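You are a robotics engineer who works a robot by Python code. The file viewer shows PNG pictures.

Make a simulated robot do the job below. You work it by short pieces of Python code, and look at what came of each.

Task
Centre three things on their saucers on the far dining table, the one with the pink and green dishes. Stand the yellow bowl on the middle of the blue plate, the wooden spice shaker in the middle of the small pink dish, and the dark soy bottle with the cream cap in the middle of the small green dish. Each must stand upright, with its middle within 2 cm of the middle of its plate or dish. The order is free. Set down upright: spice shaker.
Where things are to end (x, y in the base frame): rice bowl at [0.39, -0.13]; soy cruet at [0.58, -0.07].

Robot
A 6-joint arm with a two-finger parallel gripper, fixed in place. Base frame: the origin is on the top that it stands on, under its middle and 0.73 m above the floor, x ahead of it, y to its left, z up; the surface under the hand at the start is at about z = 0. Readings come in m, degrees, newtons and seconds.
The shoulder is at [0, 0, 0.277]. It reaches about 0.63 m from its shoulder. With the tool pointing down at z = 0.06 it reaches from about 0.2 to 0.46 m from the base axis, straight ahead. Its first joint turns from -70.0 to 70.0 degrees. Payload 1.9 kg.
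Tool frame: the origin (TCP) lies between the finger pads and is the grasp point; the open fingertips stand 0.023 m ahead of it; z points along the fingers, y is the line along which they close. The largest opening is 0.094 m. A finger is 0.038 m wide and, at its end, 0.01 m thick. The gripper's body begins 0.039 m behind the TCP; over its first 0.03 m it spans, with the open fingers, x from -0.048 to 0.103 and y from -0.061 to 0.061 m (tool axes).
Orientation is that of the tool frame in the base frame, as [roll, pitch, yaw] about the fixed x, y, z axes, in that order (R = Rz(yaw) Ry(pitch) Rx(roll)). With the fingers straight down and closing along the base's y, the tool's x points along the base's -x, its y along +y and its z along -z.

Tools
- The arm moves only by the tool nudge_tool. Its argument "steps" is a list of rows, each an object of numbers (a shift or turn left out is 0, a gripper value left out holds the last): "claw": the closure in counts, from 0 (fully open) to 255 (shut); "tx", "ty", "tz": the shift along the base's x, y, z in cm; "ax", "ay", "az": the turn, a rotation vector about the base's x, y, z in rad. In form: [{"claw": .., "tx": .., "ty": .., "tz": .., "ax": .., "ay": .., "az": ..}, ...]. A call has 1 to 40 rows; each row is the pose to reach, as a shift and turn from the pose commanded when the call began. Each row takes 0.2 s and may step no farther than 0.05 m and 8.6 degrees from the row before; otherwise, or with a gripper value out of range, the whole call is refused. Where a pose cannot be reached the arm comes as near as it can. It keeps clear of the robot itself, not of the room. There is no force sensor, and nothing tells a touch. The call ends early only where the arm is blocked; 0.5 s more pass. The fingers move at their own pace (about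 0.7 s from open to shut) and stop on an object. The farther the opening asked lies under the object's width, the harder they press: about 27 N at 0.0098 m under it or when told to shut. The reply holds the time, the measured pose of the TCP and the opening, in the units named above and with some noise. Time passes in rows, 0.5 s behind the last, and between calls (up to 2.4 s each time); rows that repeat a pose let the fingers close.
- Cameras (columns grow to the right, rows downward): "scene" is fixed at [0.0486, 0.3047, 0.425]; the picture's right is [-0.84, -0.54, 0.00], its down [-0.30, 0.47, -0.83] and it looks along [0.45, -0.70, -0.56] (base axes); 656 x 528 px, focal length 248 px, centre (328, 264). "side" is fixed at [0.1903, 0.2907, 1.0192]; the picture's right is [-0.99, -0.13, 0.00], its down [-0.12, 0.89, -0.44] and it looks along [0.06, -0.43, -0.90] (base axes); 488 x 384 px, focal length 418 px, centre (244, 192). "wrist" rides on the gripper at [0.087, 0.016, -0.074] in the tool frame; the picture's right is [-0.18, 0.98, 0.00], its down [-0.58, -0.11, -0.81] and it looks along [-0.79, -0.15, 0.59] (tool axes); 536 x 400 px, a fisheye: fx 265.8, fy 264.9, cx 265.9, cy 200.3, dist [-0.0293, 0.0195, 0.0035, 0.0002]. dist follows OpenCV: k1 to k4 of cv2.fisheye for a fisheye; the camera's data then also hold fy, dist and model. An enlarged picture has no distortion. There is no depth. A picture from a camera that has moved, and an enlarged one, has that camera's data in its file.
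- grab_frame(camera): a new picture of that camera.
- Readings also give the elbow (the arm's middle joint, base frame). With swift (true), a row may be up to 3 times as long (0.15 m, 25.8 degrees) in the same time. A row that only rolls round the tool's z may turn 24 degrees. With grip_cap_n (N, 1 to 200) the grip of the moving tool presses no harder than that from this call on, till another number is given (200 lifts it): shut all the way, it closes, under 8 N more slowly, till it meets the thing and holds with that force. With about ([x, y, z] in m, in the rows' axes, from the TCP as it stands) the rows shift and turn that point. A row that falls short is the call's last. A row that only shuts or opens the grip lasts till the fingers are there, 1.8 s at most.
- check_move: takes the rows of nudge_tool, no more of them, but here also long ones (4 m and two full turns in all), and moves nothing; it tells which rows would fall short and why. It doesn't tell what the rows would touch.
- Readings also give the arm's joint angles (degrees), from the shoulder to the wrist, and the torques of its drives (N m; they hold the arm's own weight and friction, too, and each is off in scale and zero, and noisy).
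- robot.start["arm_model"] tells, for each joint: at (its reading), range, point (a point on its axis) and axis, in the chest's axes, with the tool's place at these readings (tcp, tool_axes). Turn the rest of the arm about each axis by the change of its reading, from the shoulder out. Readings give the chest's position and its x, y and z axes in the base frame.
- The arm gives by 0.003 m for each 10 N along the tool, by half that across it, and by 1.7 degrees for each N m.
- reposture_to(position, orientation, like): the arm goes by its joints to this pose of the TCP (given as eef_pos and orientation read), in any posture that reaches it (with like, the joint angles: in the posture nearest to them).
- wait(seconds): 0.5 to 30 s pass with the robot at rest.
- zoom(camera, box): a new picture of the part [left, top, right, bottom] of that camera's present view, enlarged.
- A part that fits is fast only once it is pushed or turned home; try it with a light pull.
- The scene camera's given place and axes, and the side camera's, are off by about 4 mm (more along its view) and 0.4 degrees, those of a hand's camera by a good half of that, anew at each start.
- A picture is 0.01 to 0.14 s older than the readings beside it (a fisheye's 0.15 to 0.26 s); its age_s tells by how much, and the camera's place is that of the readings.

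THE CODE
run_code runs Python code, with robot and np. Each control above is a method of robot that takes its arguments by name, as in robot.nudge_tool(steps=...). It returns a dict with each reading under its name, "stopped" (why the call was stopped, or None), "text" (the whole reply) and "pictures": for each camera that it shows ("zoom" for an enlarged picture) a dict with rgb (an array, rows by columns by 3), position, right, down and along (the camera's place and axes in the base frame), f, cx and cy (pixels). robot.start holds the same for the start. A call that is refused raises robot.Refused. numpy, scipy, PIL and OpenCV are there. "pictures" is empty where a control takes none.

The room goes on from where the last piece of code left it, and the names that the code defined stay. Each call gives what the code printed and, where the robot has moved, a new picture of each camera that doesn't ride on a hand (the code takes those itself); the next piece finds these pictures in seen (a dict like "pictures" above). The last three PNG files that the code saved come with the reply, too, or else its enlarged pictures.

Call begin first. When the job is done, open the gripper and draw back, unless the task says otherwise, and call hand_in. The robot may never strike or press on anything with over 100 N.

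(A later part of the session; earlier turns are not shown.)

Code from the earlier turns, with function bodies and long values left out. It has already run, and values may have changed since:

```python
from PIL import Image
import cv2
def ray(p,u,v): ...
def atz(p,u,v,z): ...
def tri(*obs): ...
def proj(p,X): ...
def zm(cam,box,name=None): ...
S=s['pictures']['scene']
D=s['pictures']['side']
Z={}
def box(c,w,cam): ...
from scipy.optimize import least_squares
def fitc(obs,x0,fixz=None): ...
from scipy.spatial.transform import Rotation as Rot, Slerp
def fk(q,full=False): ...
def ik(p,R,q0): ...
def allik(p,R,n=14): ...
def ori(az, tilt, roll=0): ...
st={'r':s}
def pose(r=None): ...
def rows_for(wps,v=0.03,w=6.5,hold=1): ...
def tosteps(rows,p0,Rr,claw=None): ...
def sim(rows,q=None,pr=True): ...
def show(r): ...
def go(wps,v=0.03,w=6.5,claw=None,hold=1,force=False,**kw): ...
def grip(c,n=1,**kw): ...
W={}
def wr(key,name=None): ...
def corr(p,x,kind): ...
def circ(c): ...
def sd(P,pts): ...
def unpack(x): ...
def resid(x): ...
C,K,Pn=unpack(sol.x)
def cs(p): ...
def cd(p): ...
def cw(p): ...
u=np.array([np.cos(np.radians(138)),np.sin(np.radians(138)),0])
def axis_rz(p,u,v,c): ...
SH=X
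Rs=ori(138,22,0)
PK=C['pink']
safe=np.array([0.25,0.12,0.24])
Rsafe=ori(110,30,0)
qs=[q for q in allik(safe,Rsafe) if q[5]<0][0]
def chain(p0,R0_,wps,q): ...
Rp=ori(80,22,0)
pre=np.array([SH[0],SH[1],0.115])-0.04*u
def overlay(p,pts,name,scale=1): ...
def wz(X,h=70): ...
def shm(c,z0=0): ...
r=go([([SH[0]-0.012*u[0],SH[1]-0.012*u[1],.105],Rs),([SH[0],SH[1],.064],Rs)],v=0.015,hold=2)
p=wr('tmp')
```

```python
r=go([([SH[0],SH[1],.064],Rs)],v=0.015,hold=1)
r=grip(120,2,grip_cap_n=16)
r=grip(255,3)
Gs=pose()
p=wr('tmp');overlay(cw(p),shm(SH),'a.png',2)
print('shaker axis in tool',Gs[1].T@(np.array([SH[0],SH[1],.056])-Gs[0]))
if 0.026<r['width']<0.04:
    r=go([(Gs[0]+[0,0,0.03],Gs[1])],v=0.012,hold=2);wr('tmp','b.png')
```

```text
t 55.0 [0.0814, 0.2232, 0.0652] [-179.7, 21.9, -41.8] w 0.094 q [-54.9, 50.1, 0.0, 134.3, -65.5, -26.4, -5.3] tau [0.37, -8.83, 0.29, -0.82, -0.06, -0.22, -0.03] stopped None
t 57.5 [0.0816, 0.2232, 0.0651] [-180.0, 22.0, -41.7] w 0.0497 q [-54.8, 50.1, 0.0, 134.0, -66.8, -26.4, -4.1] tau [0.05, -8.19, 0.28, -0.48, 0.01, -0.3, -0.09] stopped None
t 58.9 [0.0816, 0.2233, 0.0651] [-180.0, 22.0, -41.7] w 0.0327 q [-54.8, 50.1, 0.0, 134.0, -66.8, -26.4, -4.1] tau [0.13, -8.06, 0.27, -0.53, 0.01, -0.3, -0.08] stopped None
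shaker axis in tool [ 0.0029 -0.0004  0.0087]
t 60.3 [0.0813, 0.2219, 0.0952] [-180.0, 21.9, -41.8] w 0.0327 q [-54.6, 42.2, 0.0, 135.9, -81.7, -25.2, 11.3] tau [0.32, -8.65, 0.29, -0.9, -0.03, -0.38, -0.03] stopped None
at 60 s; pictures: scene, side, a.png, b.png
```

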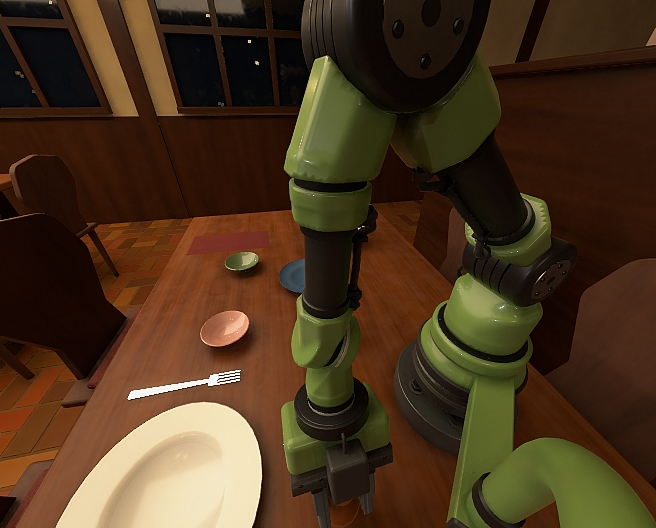

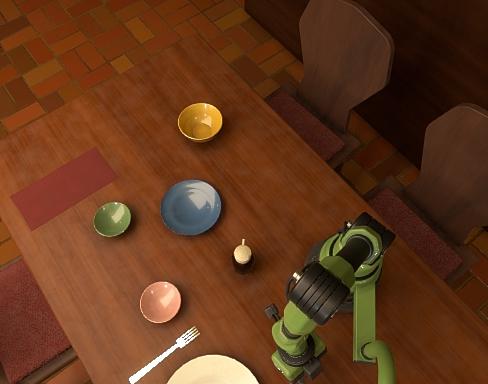

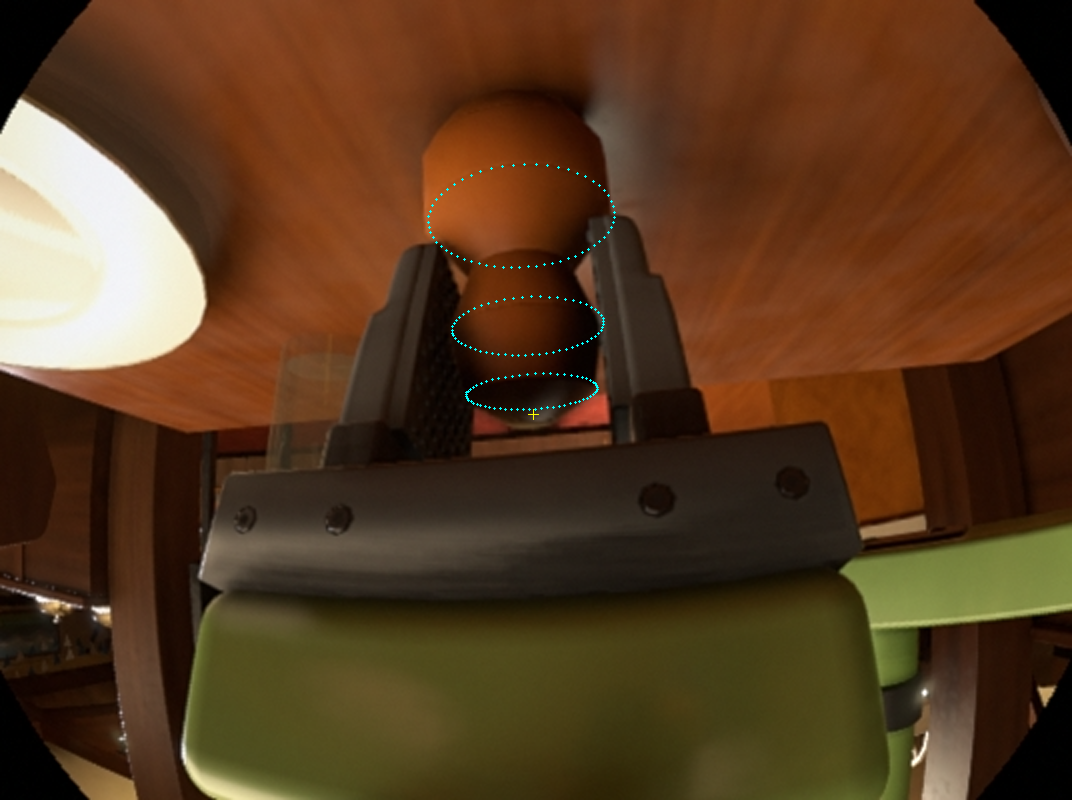

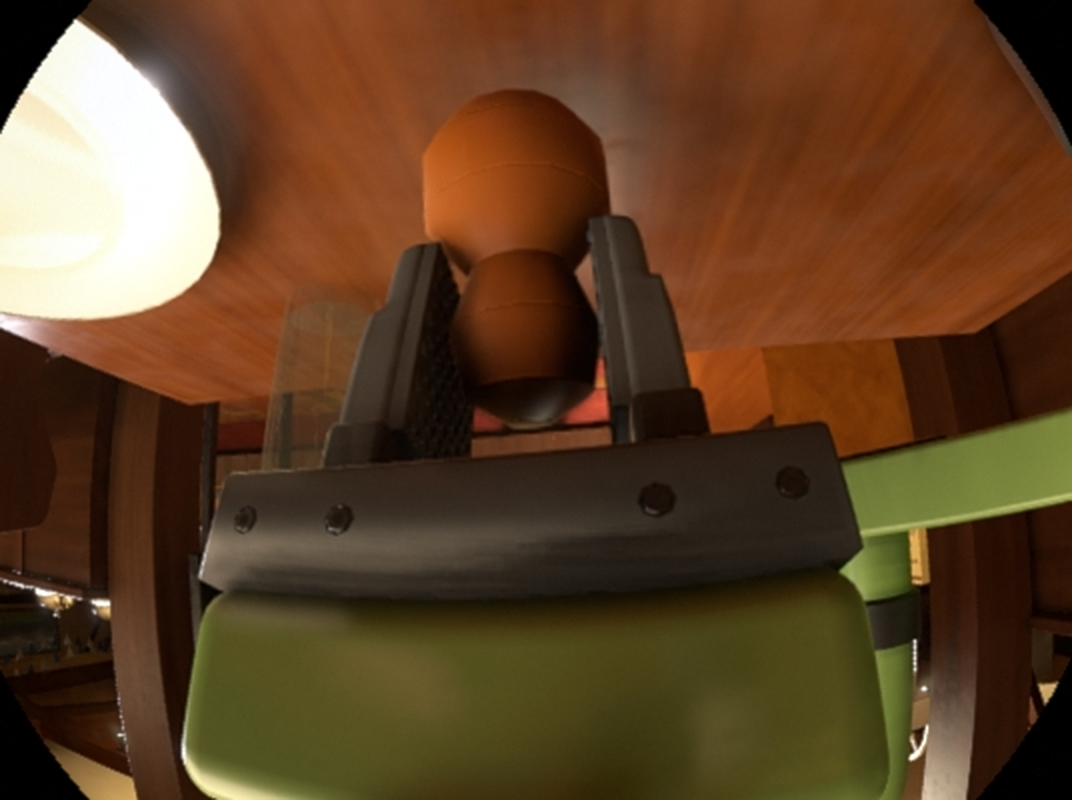

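```python
r=go([([0.10,0.21,.14],Rs),([.25,.17,.16],ori(110,22,0)),([PK[0],PK[1],.135],Rp)],v=0.025,w=5,hold=2)
def fit_rz(obs,c,x0=(.02,.008)):
    f=lambda x:np.concatenate([sd(proj(p,circ([c[0],c[1],x[0],x[1]])),np.array(pts,float)) for p,pts in obs])
    s_=least_squares(f,x0,x_scale=.001);return s_.x,np.std(s_.fun)
print('floor',fit_rz([(cs(Z['pink_s']),[(265,322),(370,235),(335,362),(300,263),(400,337)]),(cd(Z['pink_d']),[(208,210),(257,158),(250,262)])],PK))
print('mid',fit_rz([(cs(Z['pink_s']),[(210,325),(370,189),(270,230)]),(cd(Z['pink_d']),[(172,210),(257,124)])],PK,(.03,.012)))
print('mat',tri((cs(Z['green_s']),557,140),(cd(Z['green_d']),217,0),(cw(W['g1']),184.5,131.5),(cw(W['p1']),231,165.5)))
print('fork end',tri((cw(W['k1']),431.5,124),(cw(W['k3']),46,22),(cs(S),129.5,396),(cd(D),131,380)))
print('bowl foot',fit_rz([(cs(Z['bowl_s']),[(253,357),(280,380),(320,387),(360,382)])],C['bowl'],(.025,0)))
p=wr('tmp');overlay(cw(p),[(circ(PK),(0,255,0))],'a.png',2)
p=zm('scene',box((222,305),130,'scene'));overlay(cs(p),[(circ(PK),(0,255,0))],'b.png')
```

```text
t 65.2 [0.4156, 0.1228, 0.1343] [180.0, 22.3, -100.0] w 0.0327 q [-8.5, 58.5, 0.0, 68.4, -136.4, -57.6, 105.9] tau [-0.15, -12.77, 0.25, -4.0, 0.18, 0.1, -0.03] stopped None
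floor (array([0.0207, 0.0049]), np.float64(1.4437493567937403))
mid (array([0.0327, 0.0101]), np.float64(1.5608455217759376))
mat (array([ 0.6302, -0.2019, -0.0149]), [0.0123, 0.0248, 0.0094, 0.0034])
fork end (array([ 0.4522,  0.2987, -0.0014]), [0.002, 0.0046, 0.0012, 0.0036])
bowl foot (array([ 0.0286, -0.0026]), np.float64(0.2137361053257249))
at 65 s; pictures: scene, side, a.png, b.png
```

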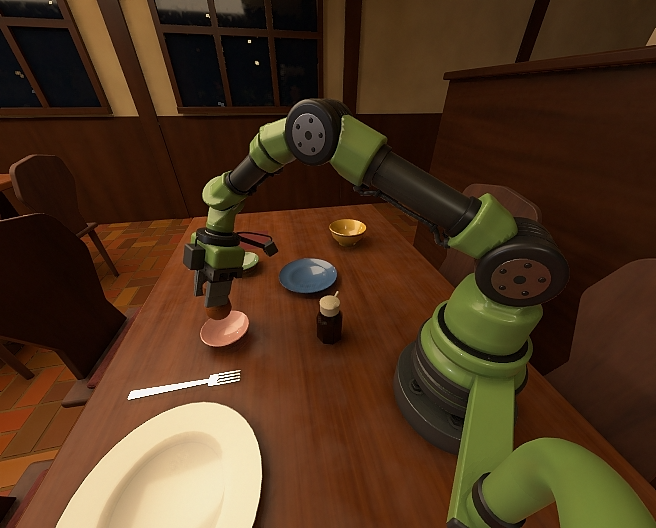

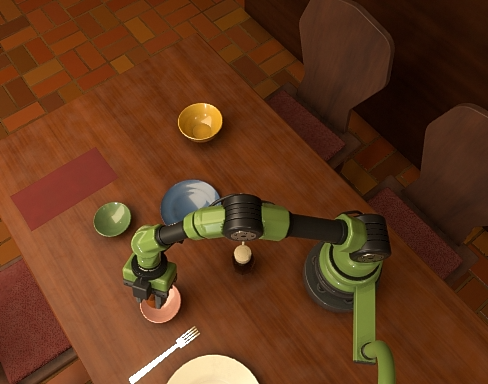

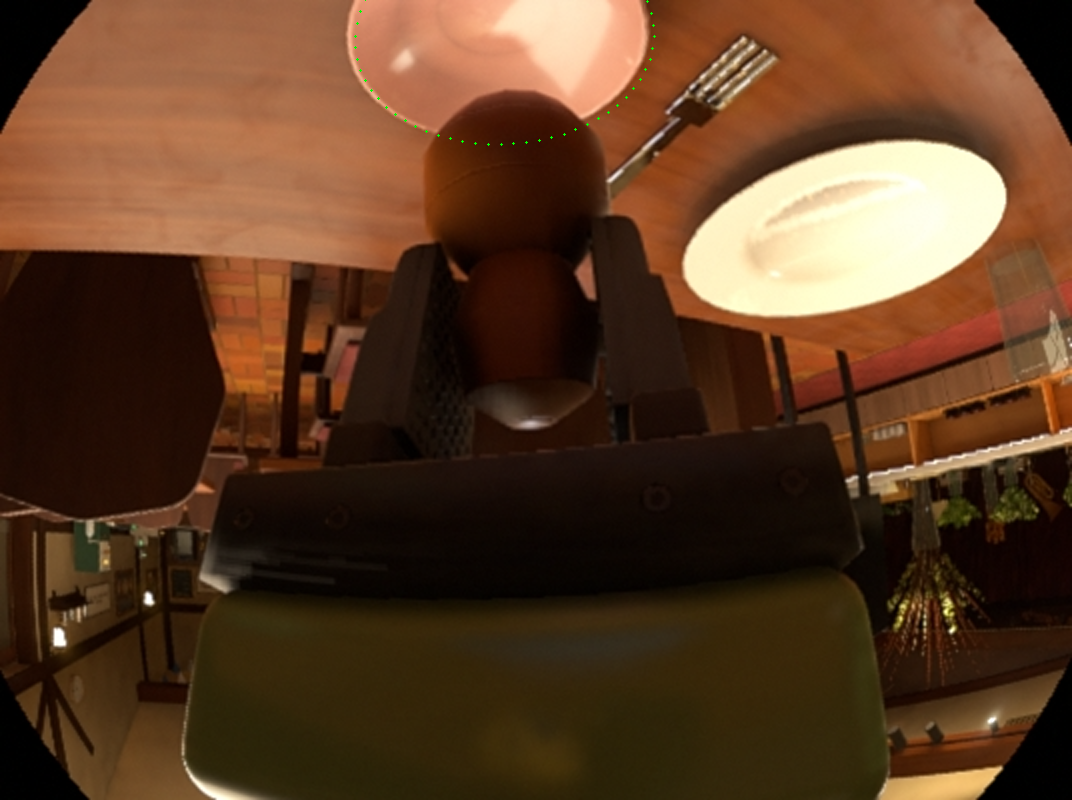

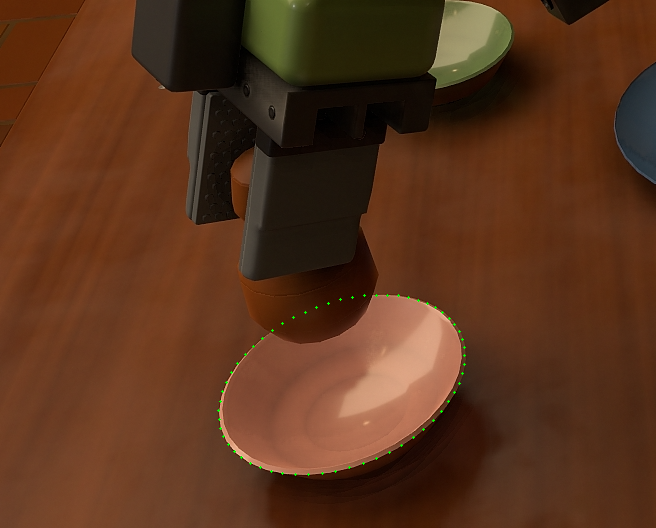

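```python
tp=np.array([PK[0]+0.002,PK[1]-0.0005])
r=go([([tp[0],tp[1],.082],Rp)],v=0.012,hold=2)
p=wr('ref');overlay(cw(p),[(circ(PK),(0,255,0))],'a.png',2)
P,R_=pose()
p=zm('scene',box((222,318),80,'scene'));overlay(cs(p),[(circ(PK),(0,255,0))]+shm(P,P[2]-Gs[0][2]),'b.png')
```

```text
t 66.8 [0.419, 0.1227, 0.0818] [-179.7, 21.9, -100.0] w 0.0327 q [-8.7, 66.7, 0.0, 65.7, -136.1, -51.5, 100.9] tau [-0.29, -12.55, 0.34, -3.45, 0.22, 0.14, -0.14] stopped None
at 67 s; pictures: scene, side, a.png, b.png
```

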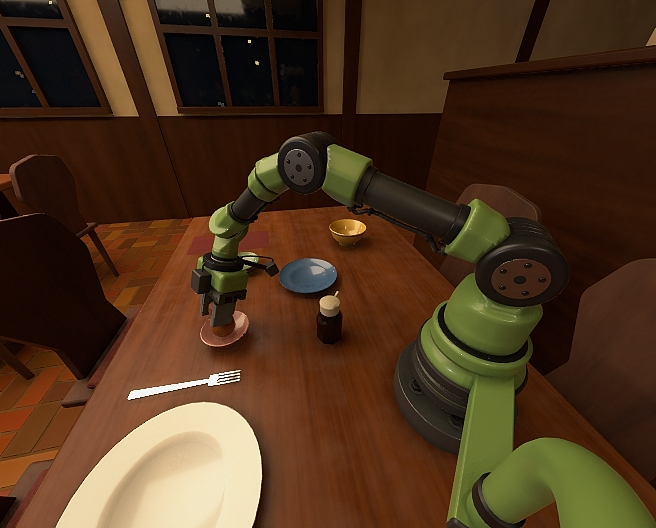

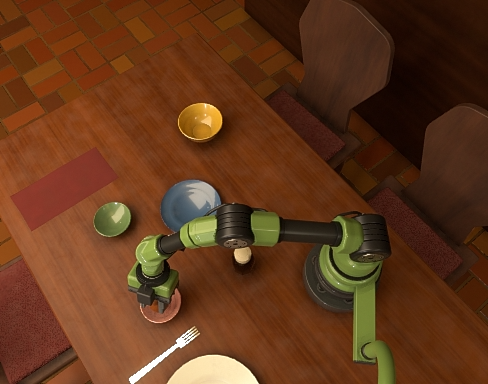

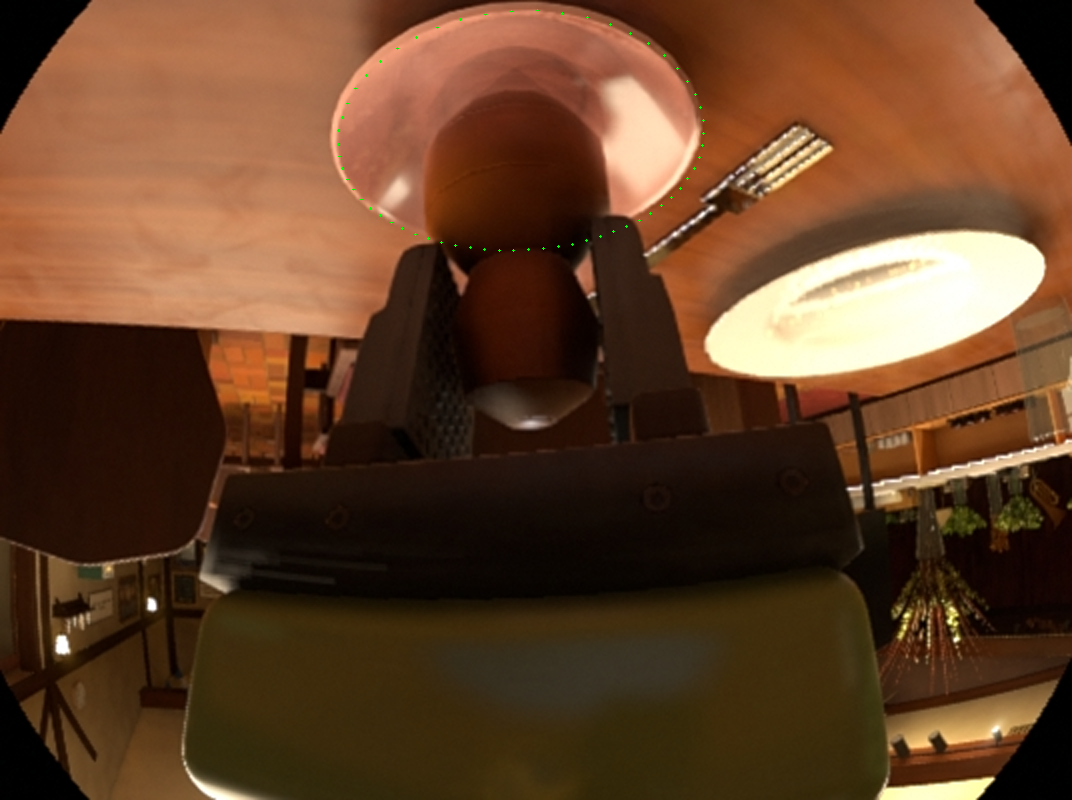

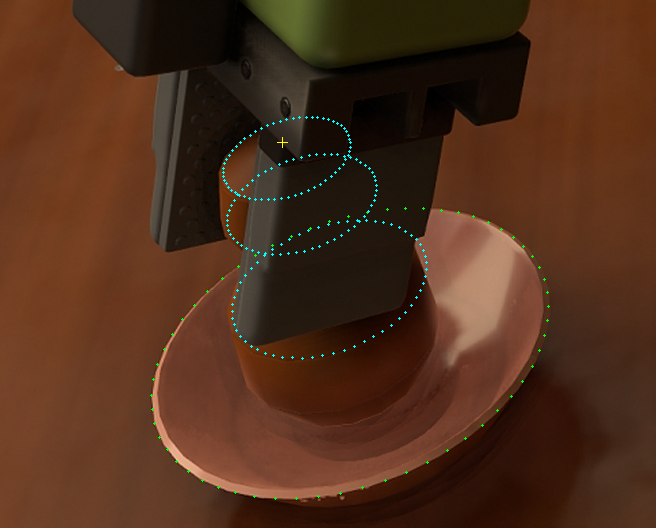

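```python
def step(tx=0,ty=0,tz=0,n=1):
    r=robot.nudge_tool(steps=[dict(tx=tx*100,ty=ty*100,tz=tz*100)]*n);st['r']=r;show(r);return r
step(-0.0005,-0.0015,-0.004)
for i in range(3):
    r=step(tz=-0.002)
    if r['joint torques'][1]>-11.2: break
p=wr('tmp','a.png')
zm('scene',box((222,318),80,'scene'),'b.png')
```

```text
t 67.6 [0.4184, 0.1222, 0.0788] [-179.7, 21.9, -100.0] w 0.0327 q [-8.5, 67.2, 0.0, 65.8, -135.9, -50.9, 100.0] tau [0.22, -12.4, 0.3, -3.66, 0.21, 0.13, -0.13] stopped None
t 68.1 [0.4177, 0.1218, 0.0758] [-179.7, 21.9, -100.0] w 0.0327 q [-8.5, 67.6, 0.0, 65.7, -135.9, -50.7, 99.8] tau [0.07, -12.46, 0.27, -4.08, 0.26, 0.14, -0.14] stopped None
t 68.6 [0.4182, 0.1223, 0.0746] [-179.7, 21.9, -100.0] w 0.0327 q [-8.5, 68.0, 0.0, 65.5, -135.9, -50.5, 99.6] tau [0.04, -12.51, 0.29, -4.11, 0.26, 0.15, -0.14] stopped None
t 69.1 [0.4177, 0.1226, 0.0717] [-179.7, 21.9, -100.0] w 0.0327 q [-8.5, 68.4, 0.0, 65.4, -135.8, -50.2, 99.4] tau [0.03, -12.44, 0.28, -4.04, 0.26, 0.14, -0.13] stopped None
at 69 s; pictures: scene, side, a.png, b.png
```

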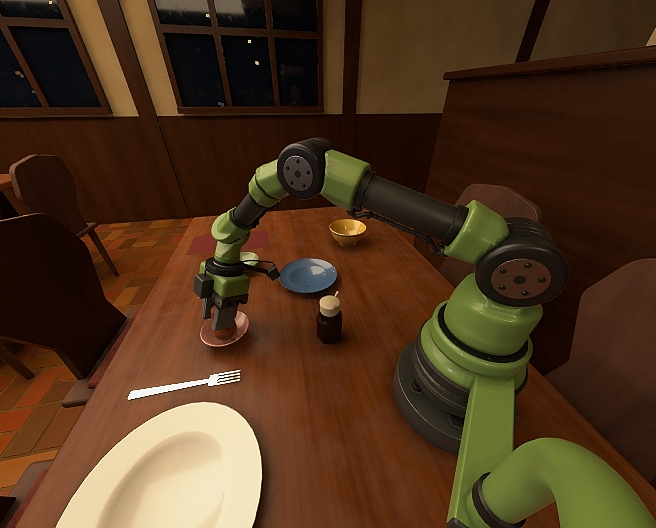

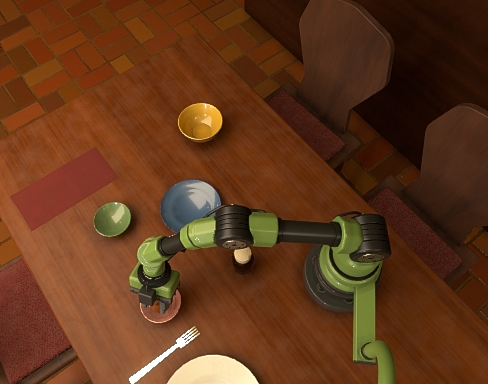

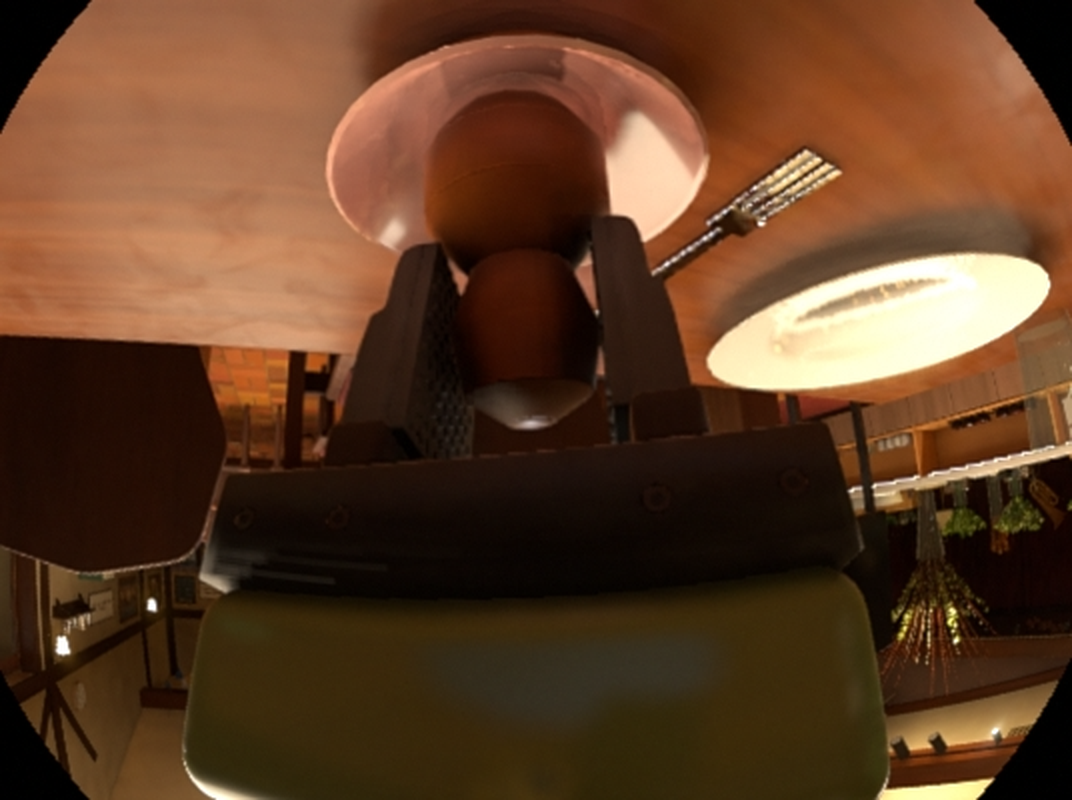

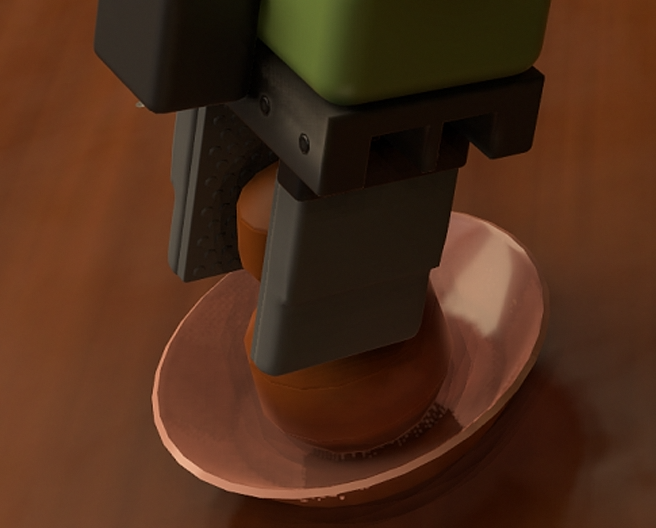

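```python
for i in range(4):
    r=step(tz=-0.0015)
    if r['joint torques'][1]>-11.8: break
p=wr('tmp','a.png')
zm('scene',box((222,318),80,'scene'),'b.png')
```

```text
t 69.4 [0.4178, 0.1227, 0.0716] [-179.8, 21.9, -100.0] w 0.0327 q [-8.5, 68.4, 0.0, 65.3, -135.8, -50.3, 99.4] tau [0.14, -11.06, 0.32, -3.58, 0.09, 0.01, -0.07] stopped None
at 69 s; pictures: scene, side, a.png, b.png
```

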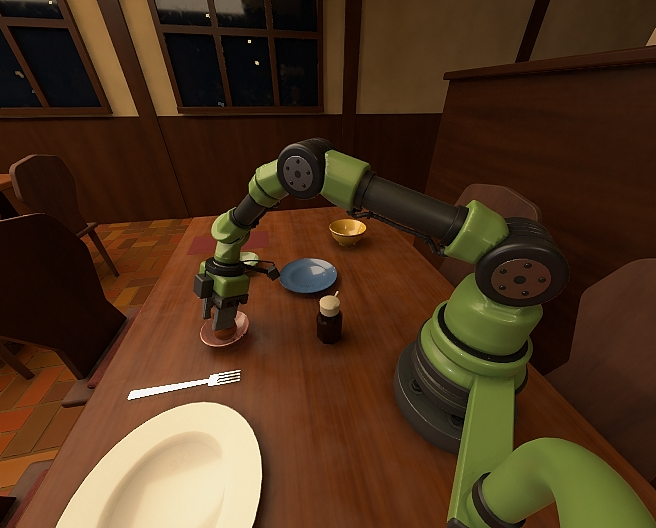

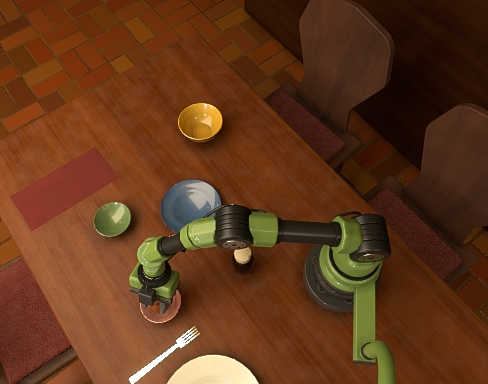

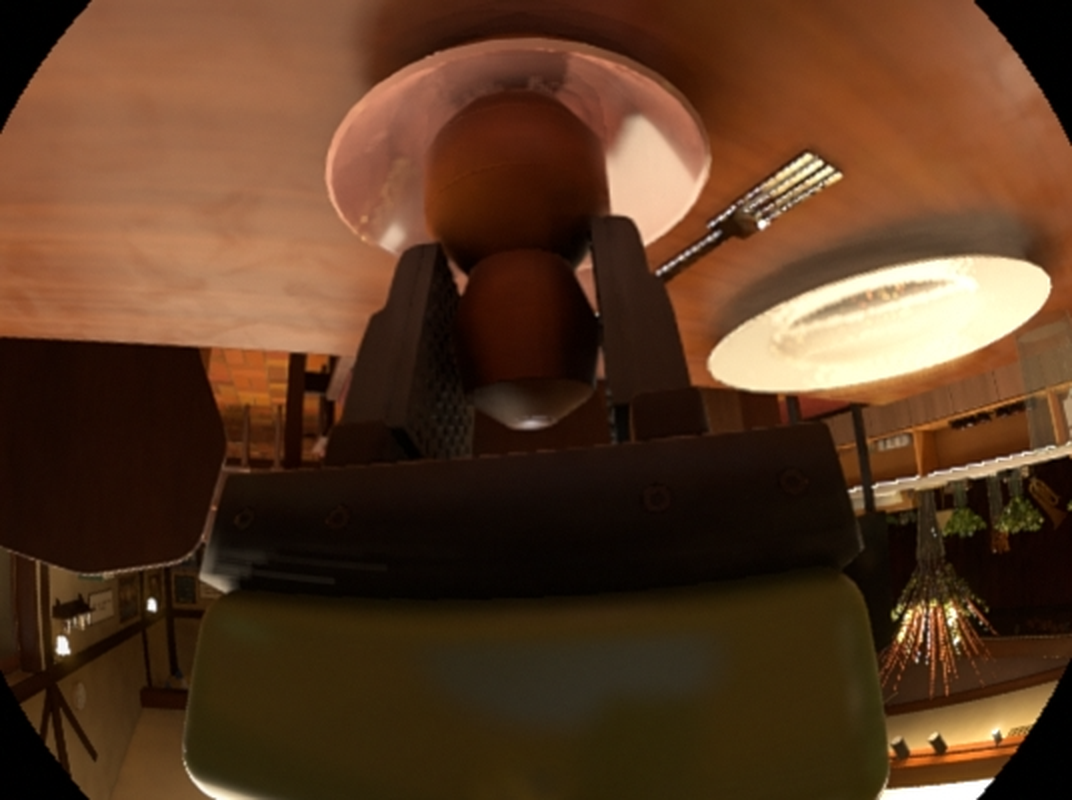

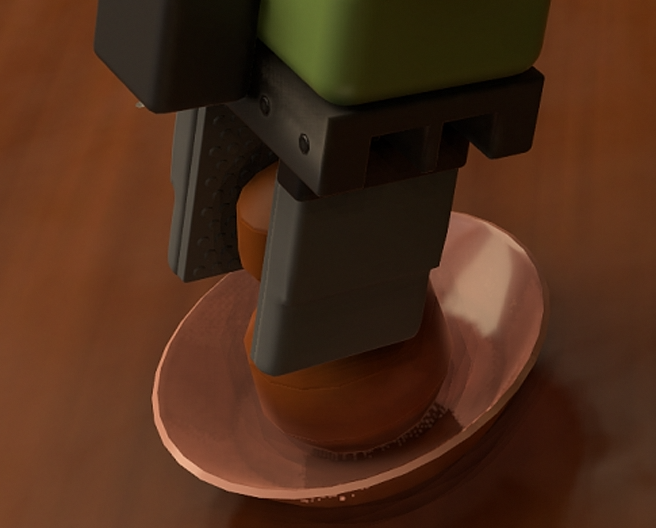

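```python
r=robot.nudge_tool(steps=[{'claw':c} for c in (160,145,120,80)]);st['r']=r;show(r)
P,R_=pose()
r=go([(P+[0,0,0.05],R_),([0.40,0.09,0.19],R_)],v=0.02)
r=grip(0)
wr('k4','a.png')
Z['sh_done']=zm('scene',box((222,318),80,'scene'),'b.png')
```

```text
t 70.7 [0.4184, 0.1222, 0.0698] [-179.8, 21.9, -100.1] w 0.0645 q [-8.5, 68.7, 0.0, 65.1, -135.7, -50.2, 99.3] tau [0.09, -12.82, 0.31, -3.46, 0.2, 0.04, -0.09] stopped None
t 73.2 [0.3989, 0.0909, 0.1925] [-179.8, 21.9, -100.1] w 0.0645 q [-4.2, 47.2, 0.0, 75.2, -136.4, -64.1, 106.8] tau [0.07, -11.73, 0.3, -4.29, 0.22, -0.01, -0.01] stopped None
t 73.8 [0.3989, 0.0909, 0.1926] [-179.8, 21.9, -100.1] w 0.0937 q [-4.2, 47.2, 0.0, 75.1, -136.4, -64.2, 106.8] tau [0.03, -11.68, 0.31, -3.86, 0.23, 0.09, -0.09] stopped None
at 74 s; pictures: scene, side, a.png, b.png
```

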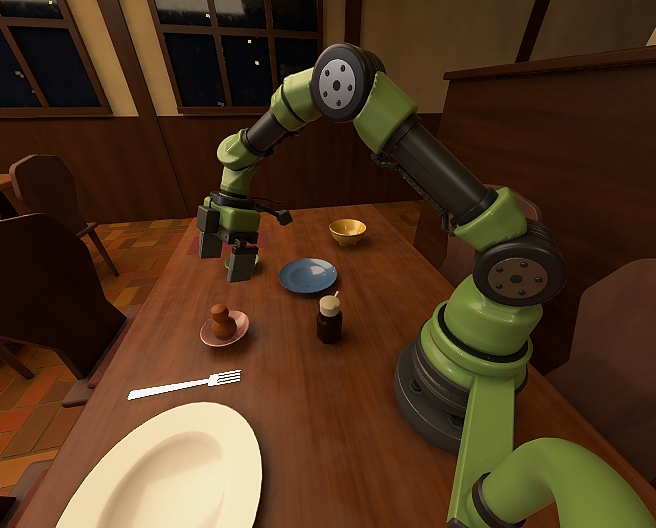

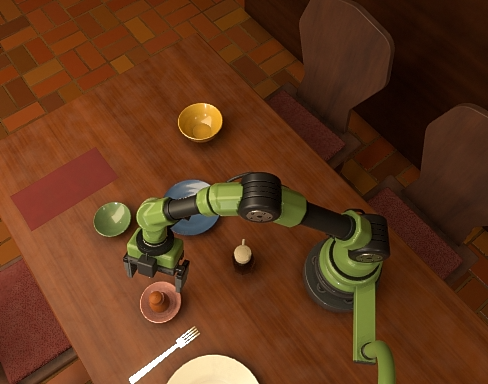

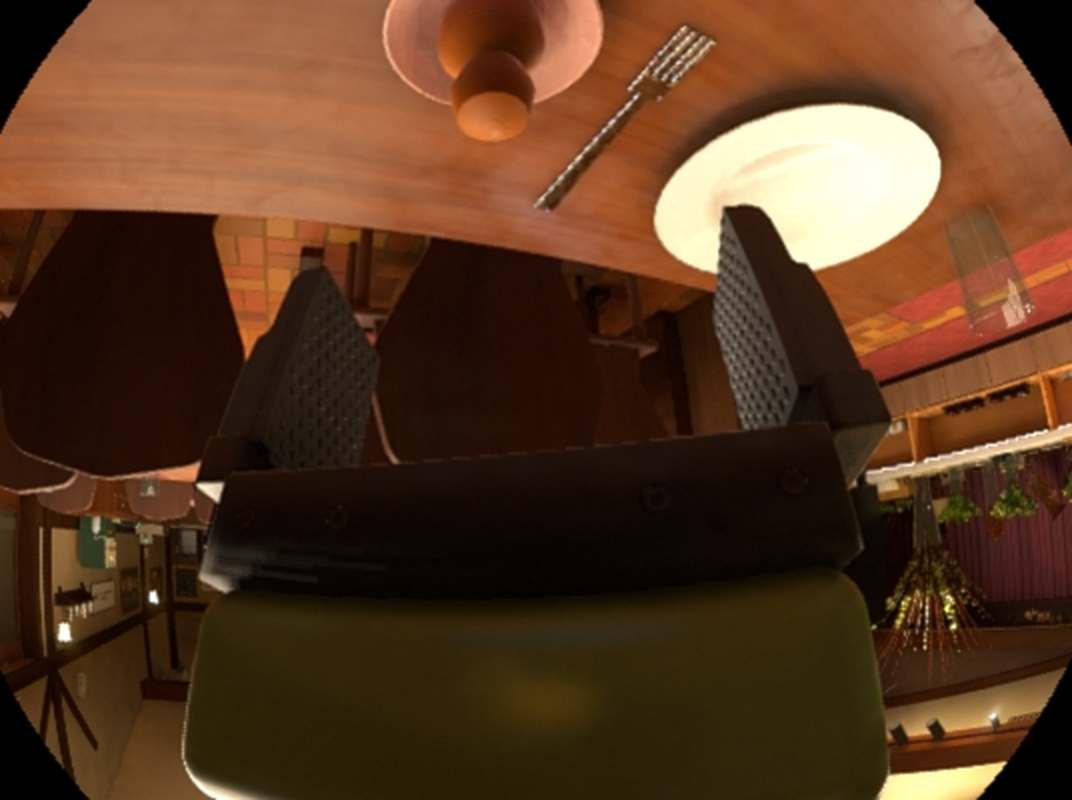

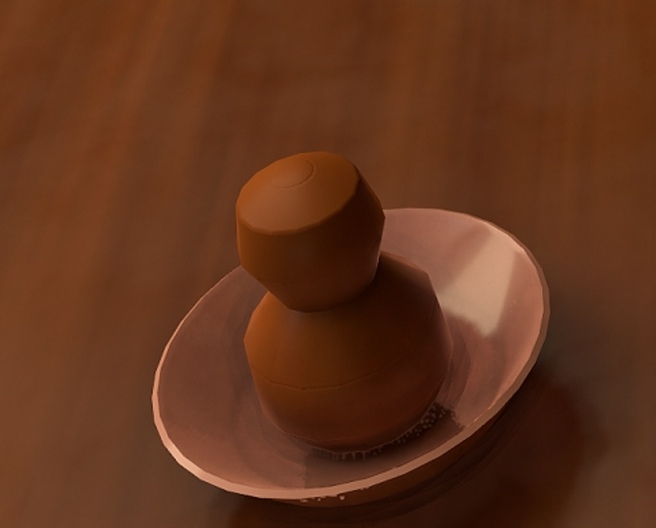

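```python
p=cs(Z['cruet_s']);CR=Pn['ctop'].copy()
bot=[(221,434),(270,492),(357,499),(421,459)];top=[(218,281),(270,336),(358,343),(428,303)]
def f(x):
    r=[]
    for i in range(4):
        a=np.radians(x[0]+45*i)
        r+=list(proj(p,[CR[0]+x[1]*np.cos(a),CR[1]+x[1]*np.sin(a),x[2]])[0]-bot[i])
        r+=list(proj(p,[CR[0]+x[4]*np.cos(a),CR[1]+x[4]*np.sin(a),x[3]])[0]-top[i])
    return r
s_=least_squares(f,[48,.027,0,.06,.027],x_scale=[1,.001,.001,.001,.001]);print(s_.x,np.std(s_.fun))
print('cap',[axis_rz(p,*a,CR) for a in [(244,160),(410,165),(249,225),(405,220)]])
OC=s_.x
GR=C['green'];T=66
azp=OC[0]+22.5-135;print('az pick',azp)
Rc=ori(azp,T,180);uc=np.array([np.cos(np.radians(azp)),np.sin(np.radians(azp)),0])
safe=np.array([0.33,0.0,0.24]);Rsafe=ori(-60,T,180)
print(allik(safe,Rsafe))
qs=[q for q in allik(safe,Rsafe) if q[5]>0][0]
gc=np.array([CR[0],CR[1],.052])-0.004*uc
for azg in(-17,-22):
    Rg=ori(azg,T,180);ug=np.array([np.cos(np.radians(azg)),np.sin(np.radians(azg)),0])
    pg=np.array([GR[0],GR[1],.0585])-0.004*ug
    Q=chain(safe,Rsafe,[(gc-0.06*uc+[0,0,.10],Rc),(gc-0.06*uc+[0,0,.02],Rc),(gc,Rc),(gc+[0,0,.08],Rc),([.38,-.04,.14],ori(-45,T,180)),(pg+[0,0,.06],Rg),(pg,Rg),(pg-0.06*Rg[:,2],Rg)],qs)
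    print(Q.max(0).round(0),Q.min(0).round(0))
```

```text
[48.9757  0.0284  0.0013  0.0579  0.0278] 1.513523442554355
cap [array([0.0196, 0.0922]), array([0.02  , 0.0913]), array([0.0187, 0.0707]), array([0.0193, 0.0731])]
az pick -63.52433438939997
[array([-28.,  35.,   0., 116., 123., -80., 172.]), array([ -27.,   35.,    0.,  116., -103.,   80.,  -54.])]
sim n 42 maxerr 0.0023 maxstep [ 6.  9.  0. 21. 24. 10. 21.] end [   0.   77.    0.   72. -164.   42.  -26.]
[[ -27.   35.    0.  116. -103.   80.  -54.]
 [ -36.   39.    0.  124.  -99.   82.  -42.]
 [ -48.   46.    0.  129.  -90.   80.  -28.]
 [ -54.   54.    0.  128.  -85.   77.  -20.]
 [ -54.   70.    0.  120.  -86.   73.  -11.]
 [ -40.   75.    0.  122. -105.   74.   -2.]
 [ -40.   59.    0.  132. -102.   75.   -9.]
 [ -33.   55.    0.  131. -112.   78.  -16.]
 [ -19.   55.    0.  122. -131.   76.  -25.]
 [ -12.   56.    0.  113. -139.   71.  -30.]
 [  -5.   62.    0.   95. -147.   58.  -34.]
 [   1.   73.    0.   67. -148.   35.  -37.]
 [   3.   86.    0.   42. -139.   21.  -44.]
 [   2.   88.    0.   47. -153.   28.  -33.]
 [   0.   77.    0.   72. -164.   42.  -26.]]
[  3.  98.   0. 133. -84.  82.  -2.] [ -54.   35.    0.   26. -164.   18.  -54.]
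sim n 42 maxerr 0.0499 maxstep [ 6.  9.  0. 16. 20.  7. 20.] end [  -4.  106.    0.    2.  -81.   35. -107.]
[[ -27.   35.    0.  116. -103.   80.  -54.]
 [ -36.   39.    0.  124.  -99.   82.  -42.]
 [ -48.   46.    0.  129.  -90.   80.  -28.]
 [ -54.   54.    0.  128.  -85.   77.  -20.]
 [ -54.   70.    0.  120.  -86.   73.  -11.]
 [ -40.   75.    0.  122. -105.   74.   -2.]
 [ -40.   59.    0.  132. -102.   75.   -9.]
 [ -33.   55.    0.  131. -112.   78.  -16.]
 [ -19.   55.    0.  122. -131.   76.  -25.]
 [ -12.   56.    0.  113. -139.   71.  -30.]
 [  -6.   63.    0.   94. -143.   58.  -36.]
 [  -1.   74.    0.   64. -139.   37.  -44.]
 [   1.   87.    0.   38. -122.   25.  -60.]
 [  -0.  108.    0.    2.  -81.   26. -104.]
 [  -4.  106.    0.    2.  -81.   35. -107.]]
[  1. 108.   0. 133. -81.  82.  -2.] [ -54.   35.    0.    2. -143.   22. -107.]
at 74 s; pictures: none, as the robot has not moved
```

```python
r=go([([0.36,0.03,0.28],pose()[1])])
safe=np.array([0.33,0.0,0.28]);qs=[q for q in allik(safe,Rsafe) if q[5]>0][0];print(qs)
r=robot.reposture_to(position=[float(a) for a in safe],orientation=[float(a) for a in Rot.from_matrix(Rsafe).as_euler('xyz',degrees=True)],like=[float(a) for a in qs]);st['r']=r;show(r)
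gc=np.array([CR[0],CR[1],.053])-0.006*uc
r=go([(gc-0.05*uc+[0,0,.12],Rc),(gc-0.055*uc+[0,0,.04],Rc)],hold=2)
def crm(c,z0=0,ph=None):
    ph=OC[0] if ph is None else ph
    out=[(circ([c[0],c[1],.0198,.092+z0]),(0,255,255))]
    for z in(.0013,.058):
        for i in range(8):
            a=np.radians(ph+45*i);out.append((np.array([c[0]+.028*np.cos(a),c[1]+.028*np.sin(a),z+z0]),(255,255,0)))
    return out
p=wr('c1');overlay(cw(p),crm(CR),'a.png',2)
```

```text
t 75.3 [0.3611, 0.0286, 0.277] [-179.7, 21.9, -100.1] w 0.0937 q [5.2, 31.3, 0.0, 80.3, -133.4, -80.5, 108.8] tau [0.44, -10.61, 0.3, -4.27, 0.3, 0.01, -0.05] stopped None
[ -27.   28.    0.  114. -100.   83.  -65.]
t 80.2 [0.3302, 0.0007, 0.2805] [179.9, -66.1, -59.7] w 0.0937 q [-27.5, 28.0, 0.0, 114.3, -100.5, 82.7, -64.4] tau [-0.15, -7.81, 0.28, -3.5, -0.38, 0.4, -0.14] stopped None
t 83.1 [0.2091, 0.0555, 0.093] [-179.8, -65.9, -63.9] w 0.0937 q [-53.7, 64.7, 0.0, 123.5, -86.7, 73.4, -12.1] tau [-0.19, -8.17, 0.32, 0.15, 0.15, 0.67, -0.03] stopped None
at 83 s; pictures: scene, side, a.png
```

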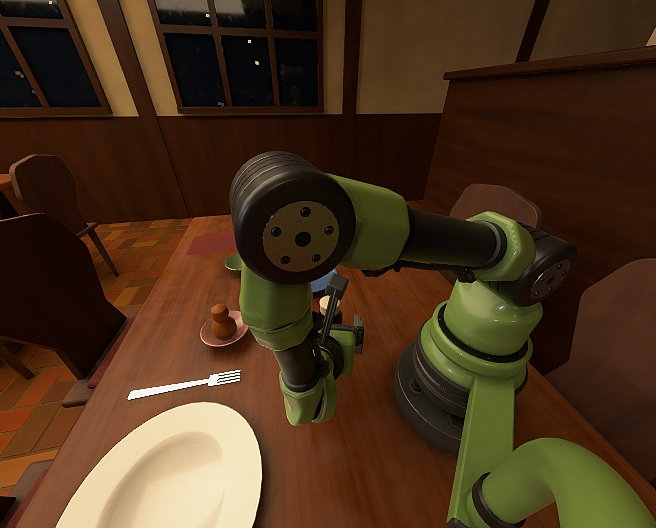

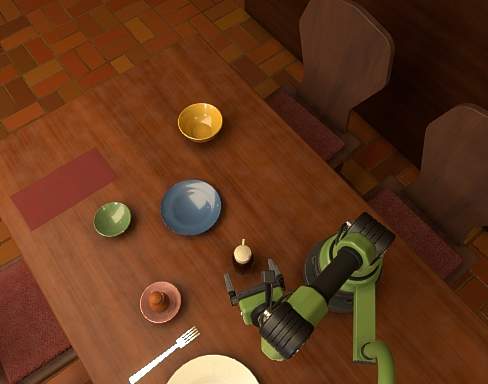

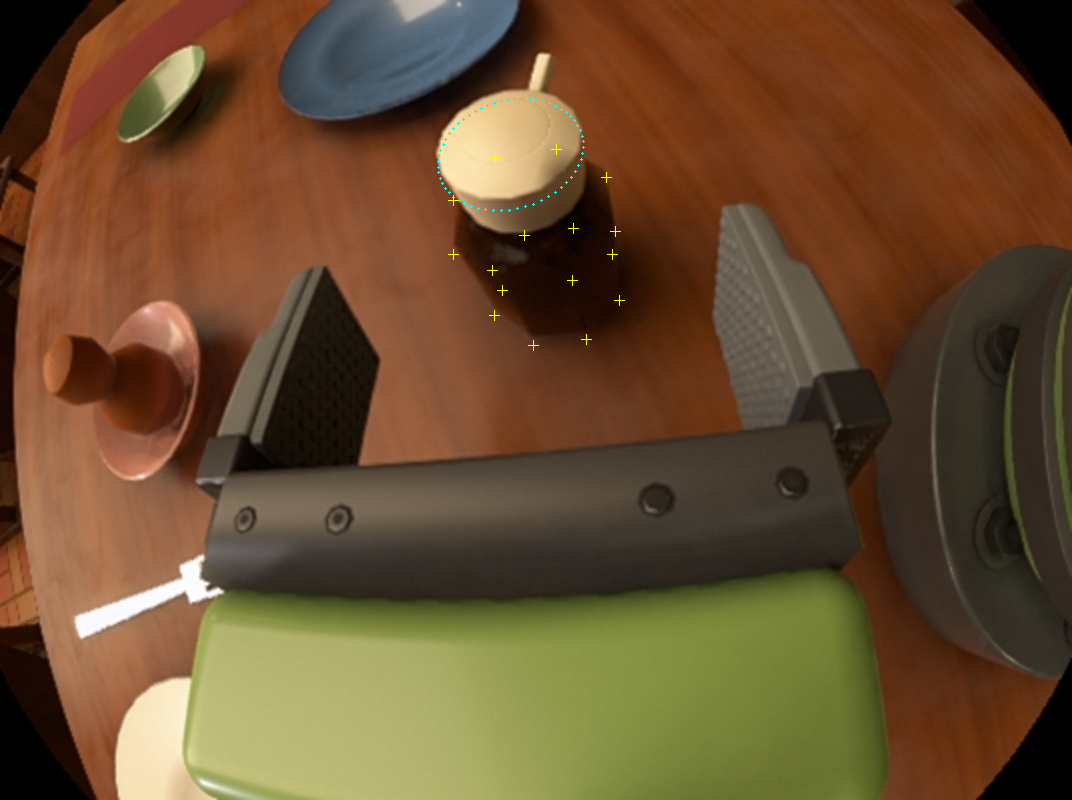

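```python
CR[:2]+=0.0025*uc[:2]
gc=np.array([CR[0],CR[1],.053])-0.006*uc
r=go([(gc-0.04*uc+[0,0,.012],Rc)],v=0.015,hold=3)
p=wr('c2');overlay(cw(p),crm(CR),'a.png',2)
c=proj(cw(p),[CR[0],CR[1],.096])[0];col=p['rgb'][int(c[1]),int(c[0])];print(col)
if col[0]>170 and col[1]>140:
    r=go([(gc,Rc)],v=0.012,hold=2)
    if np.linalg.norm(pose()[0]-gc)>0.0015: r=go([(gc,Rc)])
    p=wr('c3');overlay(cw(p),crm(CR),'b.png',2)
print(gc)
```

```text
t 84.4 [0.2181, 0.0427, 0.064] [-179.8, -65.7, -63.9] w 0.0937 q [-50.0, 71.6, 0.0, 120.5, -92.1, 72.3, -7.3] tau [0.01, -8.89, 0.32, 0.85, 0.15, 0.69, -0.08] stopped None
[240 204 145]
t 86.0 [0.2348, 0.0052, 0.0533] [-179.5, -66.2, -63.9] w 0.0937 q [-40.3, 74.5, 0.0, 122.5, -105.0, 74.6, -2.2] tau [0.24, -7.69, 0.28, 0.71, 0.15, 0.81, -0.04] stopped None
[0.2353 0.0053 0.053 ]
at 86 s; pictures: scene, side, a.png, b.png
```

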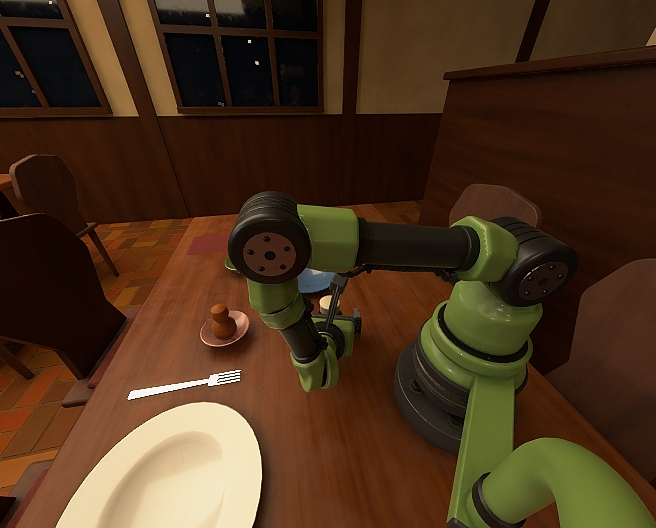

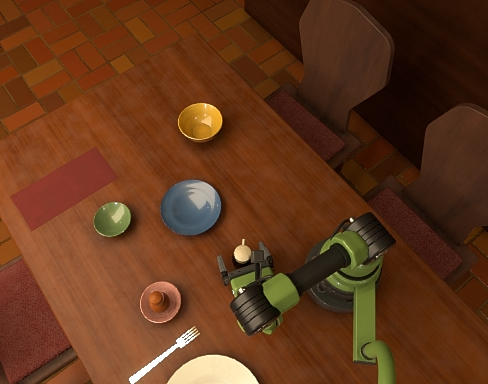

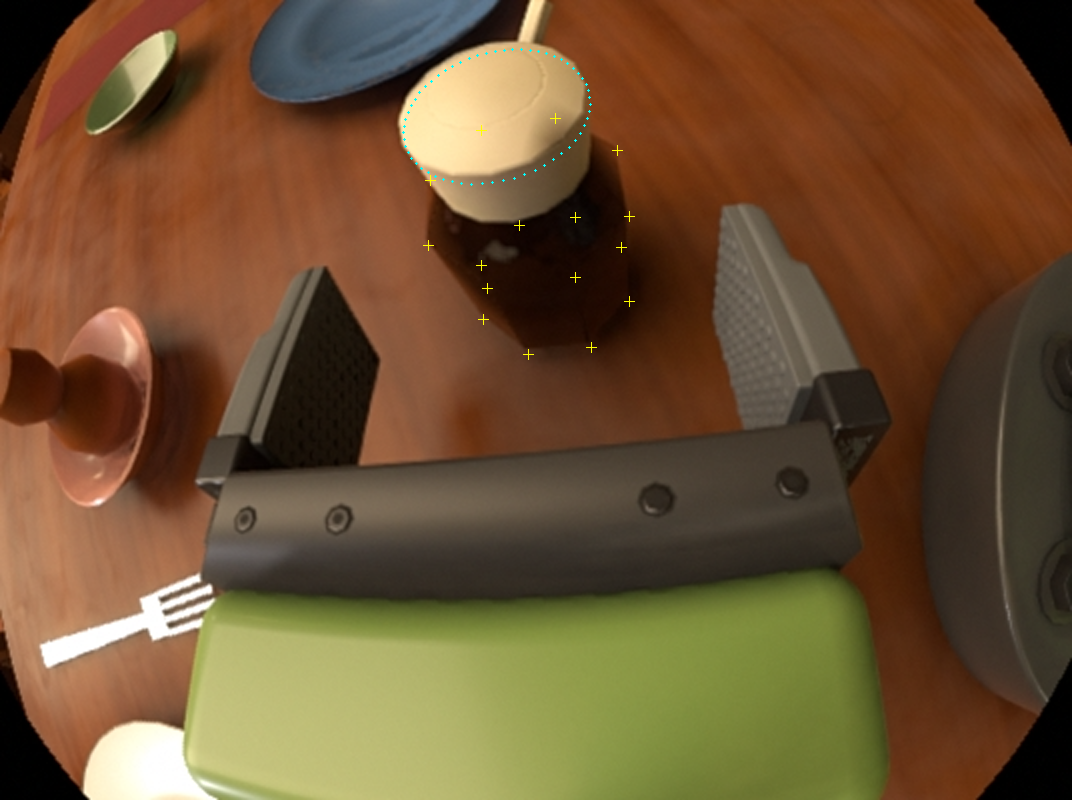

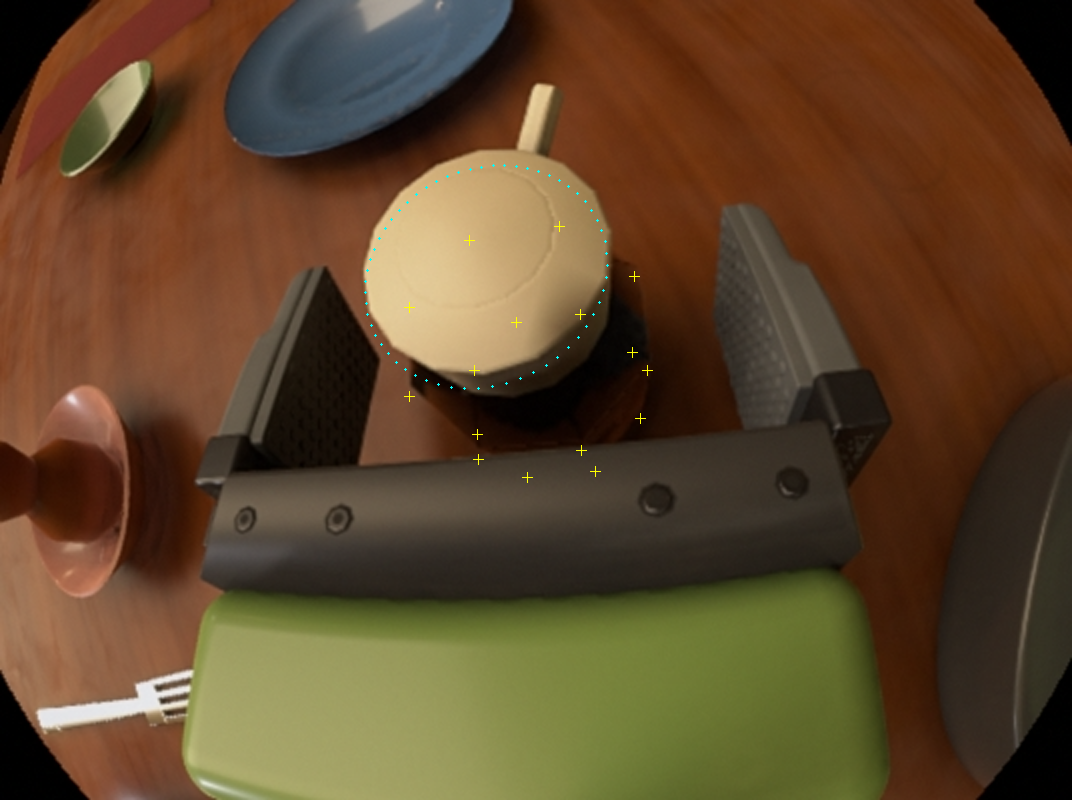

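```python
step(*(0.0015*uc))
CR[:2]+=0.0022*uc[:2]
r=grip(75,1,grip_cap_n=25)
r=grip(255,3)
Gc=pose();print('axis in tool',Gc[1].T@(np.array([CR[0],CR[1],Gc[0][2]])-Gc[0]))
p=wr('c4');overlay(cw(p),crm(CR),'a.png',2)
if 0.045<r['width']<0.06:
    r=go([(Gc[0]+[0,0,0.03],Gc[1])],v=0.012,hold=2);wr('c5','b.png')
```

```text
t 86.4 [0.2349, 0.004, 0.0539] [-179.7, -66.2, -64.0] w 0.0937 q [-40.0, 74.5, 0.0, 122.5, -105.2, 74.7, -2.2] tau [0.37, -8.42, 0.28, 0.91, 0.14, 0.85, -0.1] stopped None
t 86.9 [0.2349, 0.0039, 0.0539] [179.1, -66.3, -62.4] w 0.0667 q [-40.1, 74.6, 0.0, 122.7, -105.6, 74.8, -2.5] tau [0.1, -8.22, 0.26, 0.6, 0.27, 0.73, -0.06] stopped None
t 87.9 [0.2349, 0.0039, 0.0539] [179.5, -66.3, -62.8] w 0.0553 q [-40.0, 74.6, 0.0, 122.6, -105.5, 74.8, -2.4] tau [0.0, -8.23, 0.3, 0.64, 0.21, 0.76, -0.09] stopped None
axis in tool [ 0.0029 -0.0009  0.0065]
t 89.2 [0.2356, 0.0025, 0.0828] [179.5, -66.2, -62.8] w 0.0553 q [-39.9, 67.7, 0.0, 127.5, -104.8, 75.0, -4.7] tau [0.35, -9.3, 0.26, 1.04, 0.25, 1.1, -0.14] stopped None
at 89 s; pictures: scene, side, a.png, b.png
```

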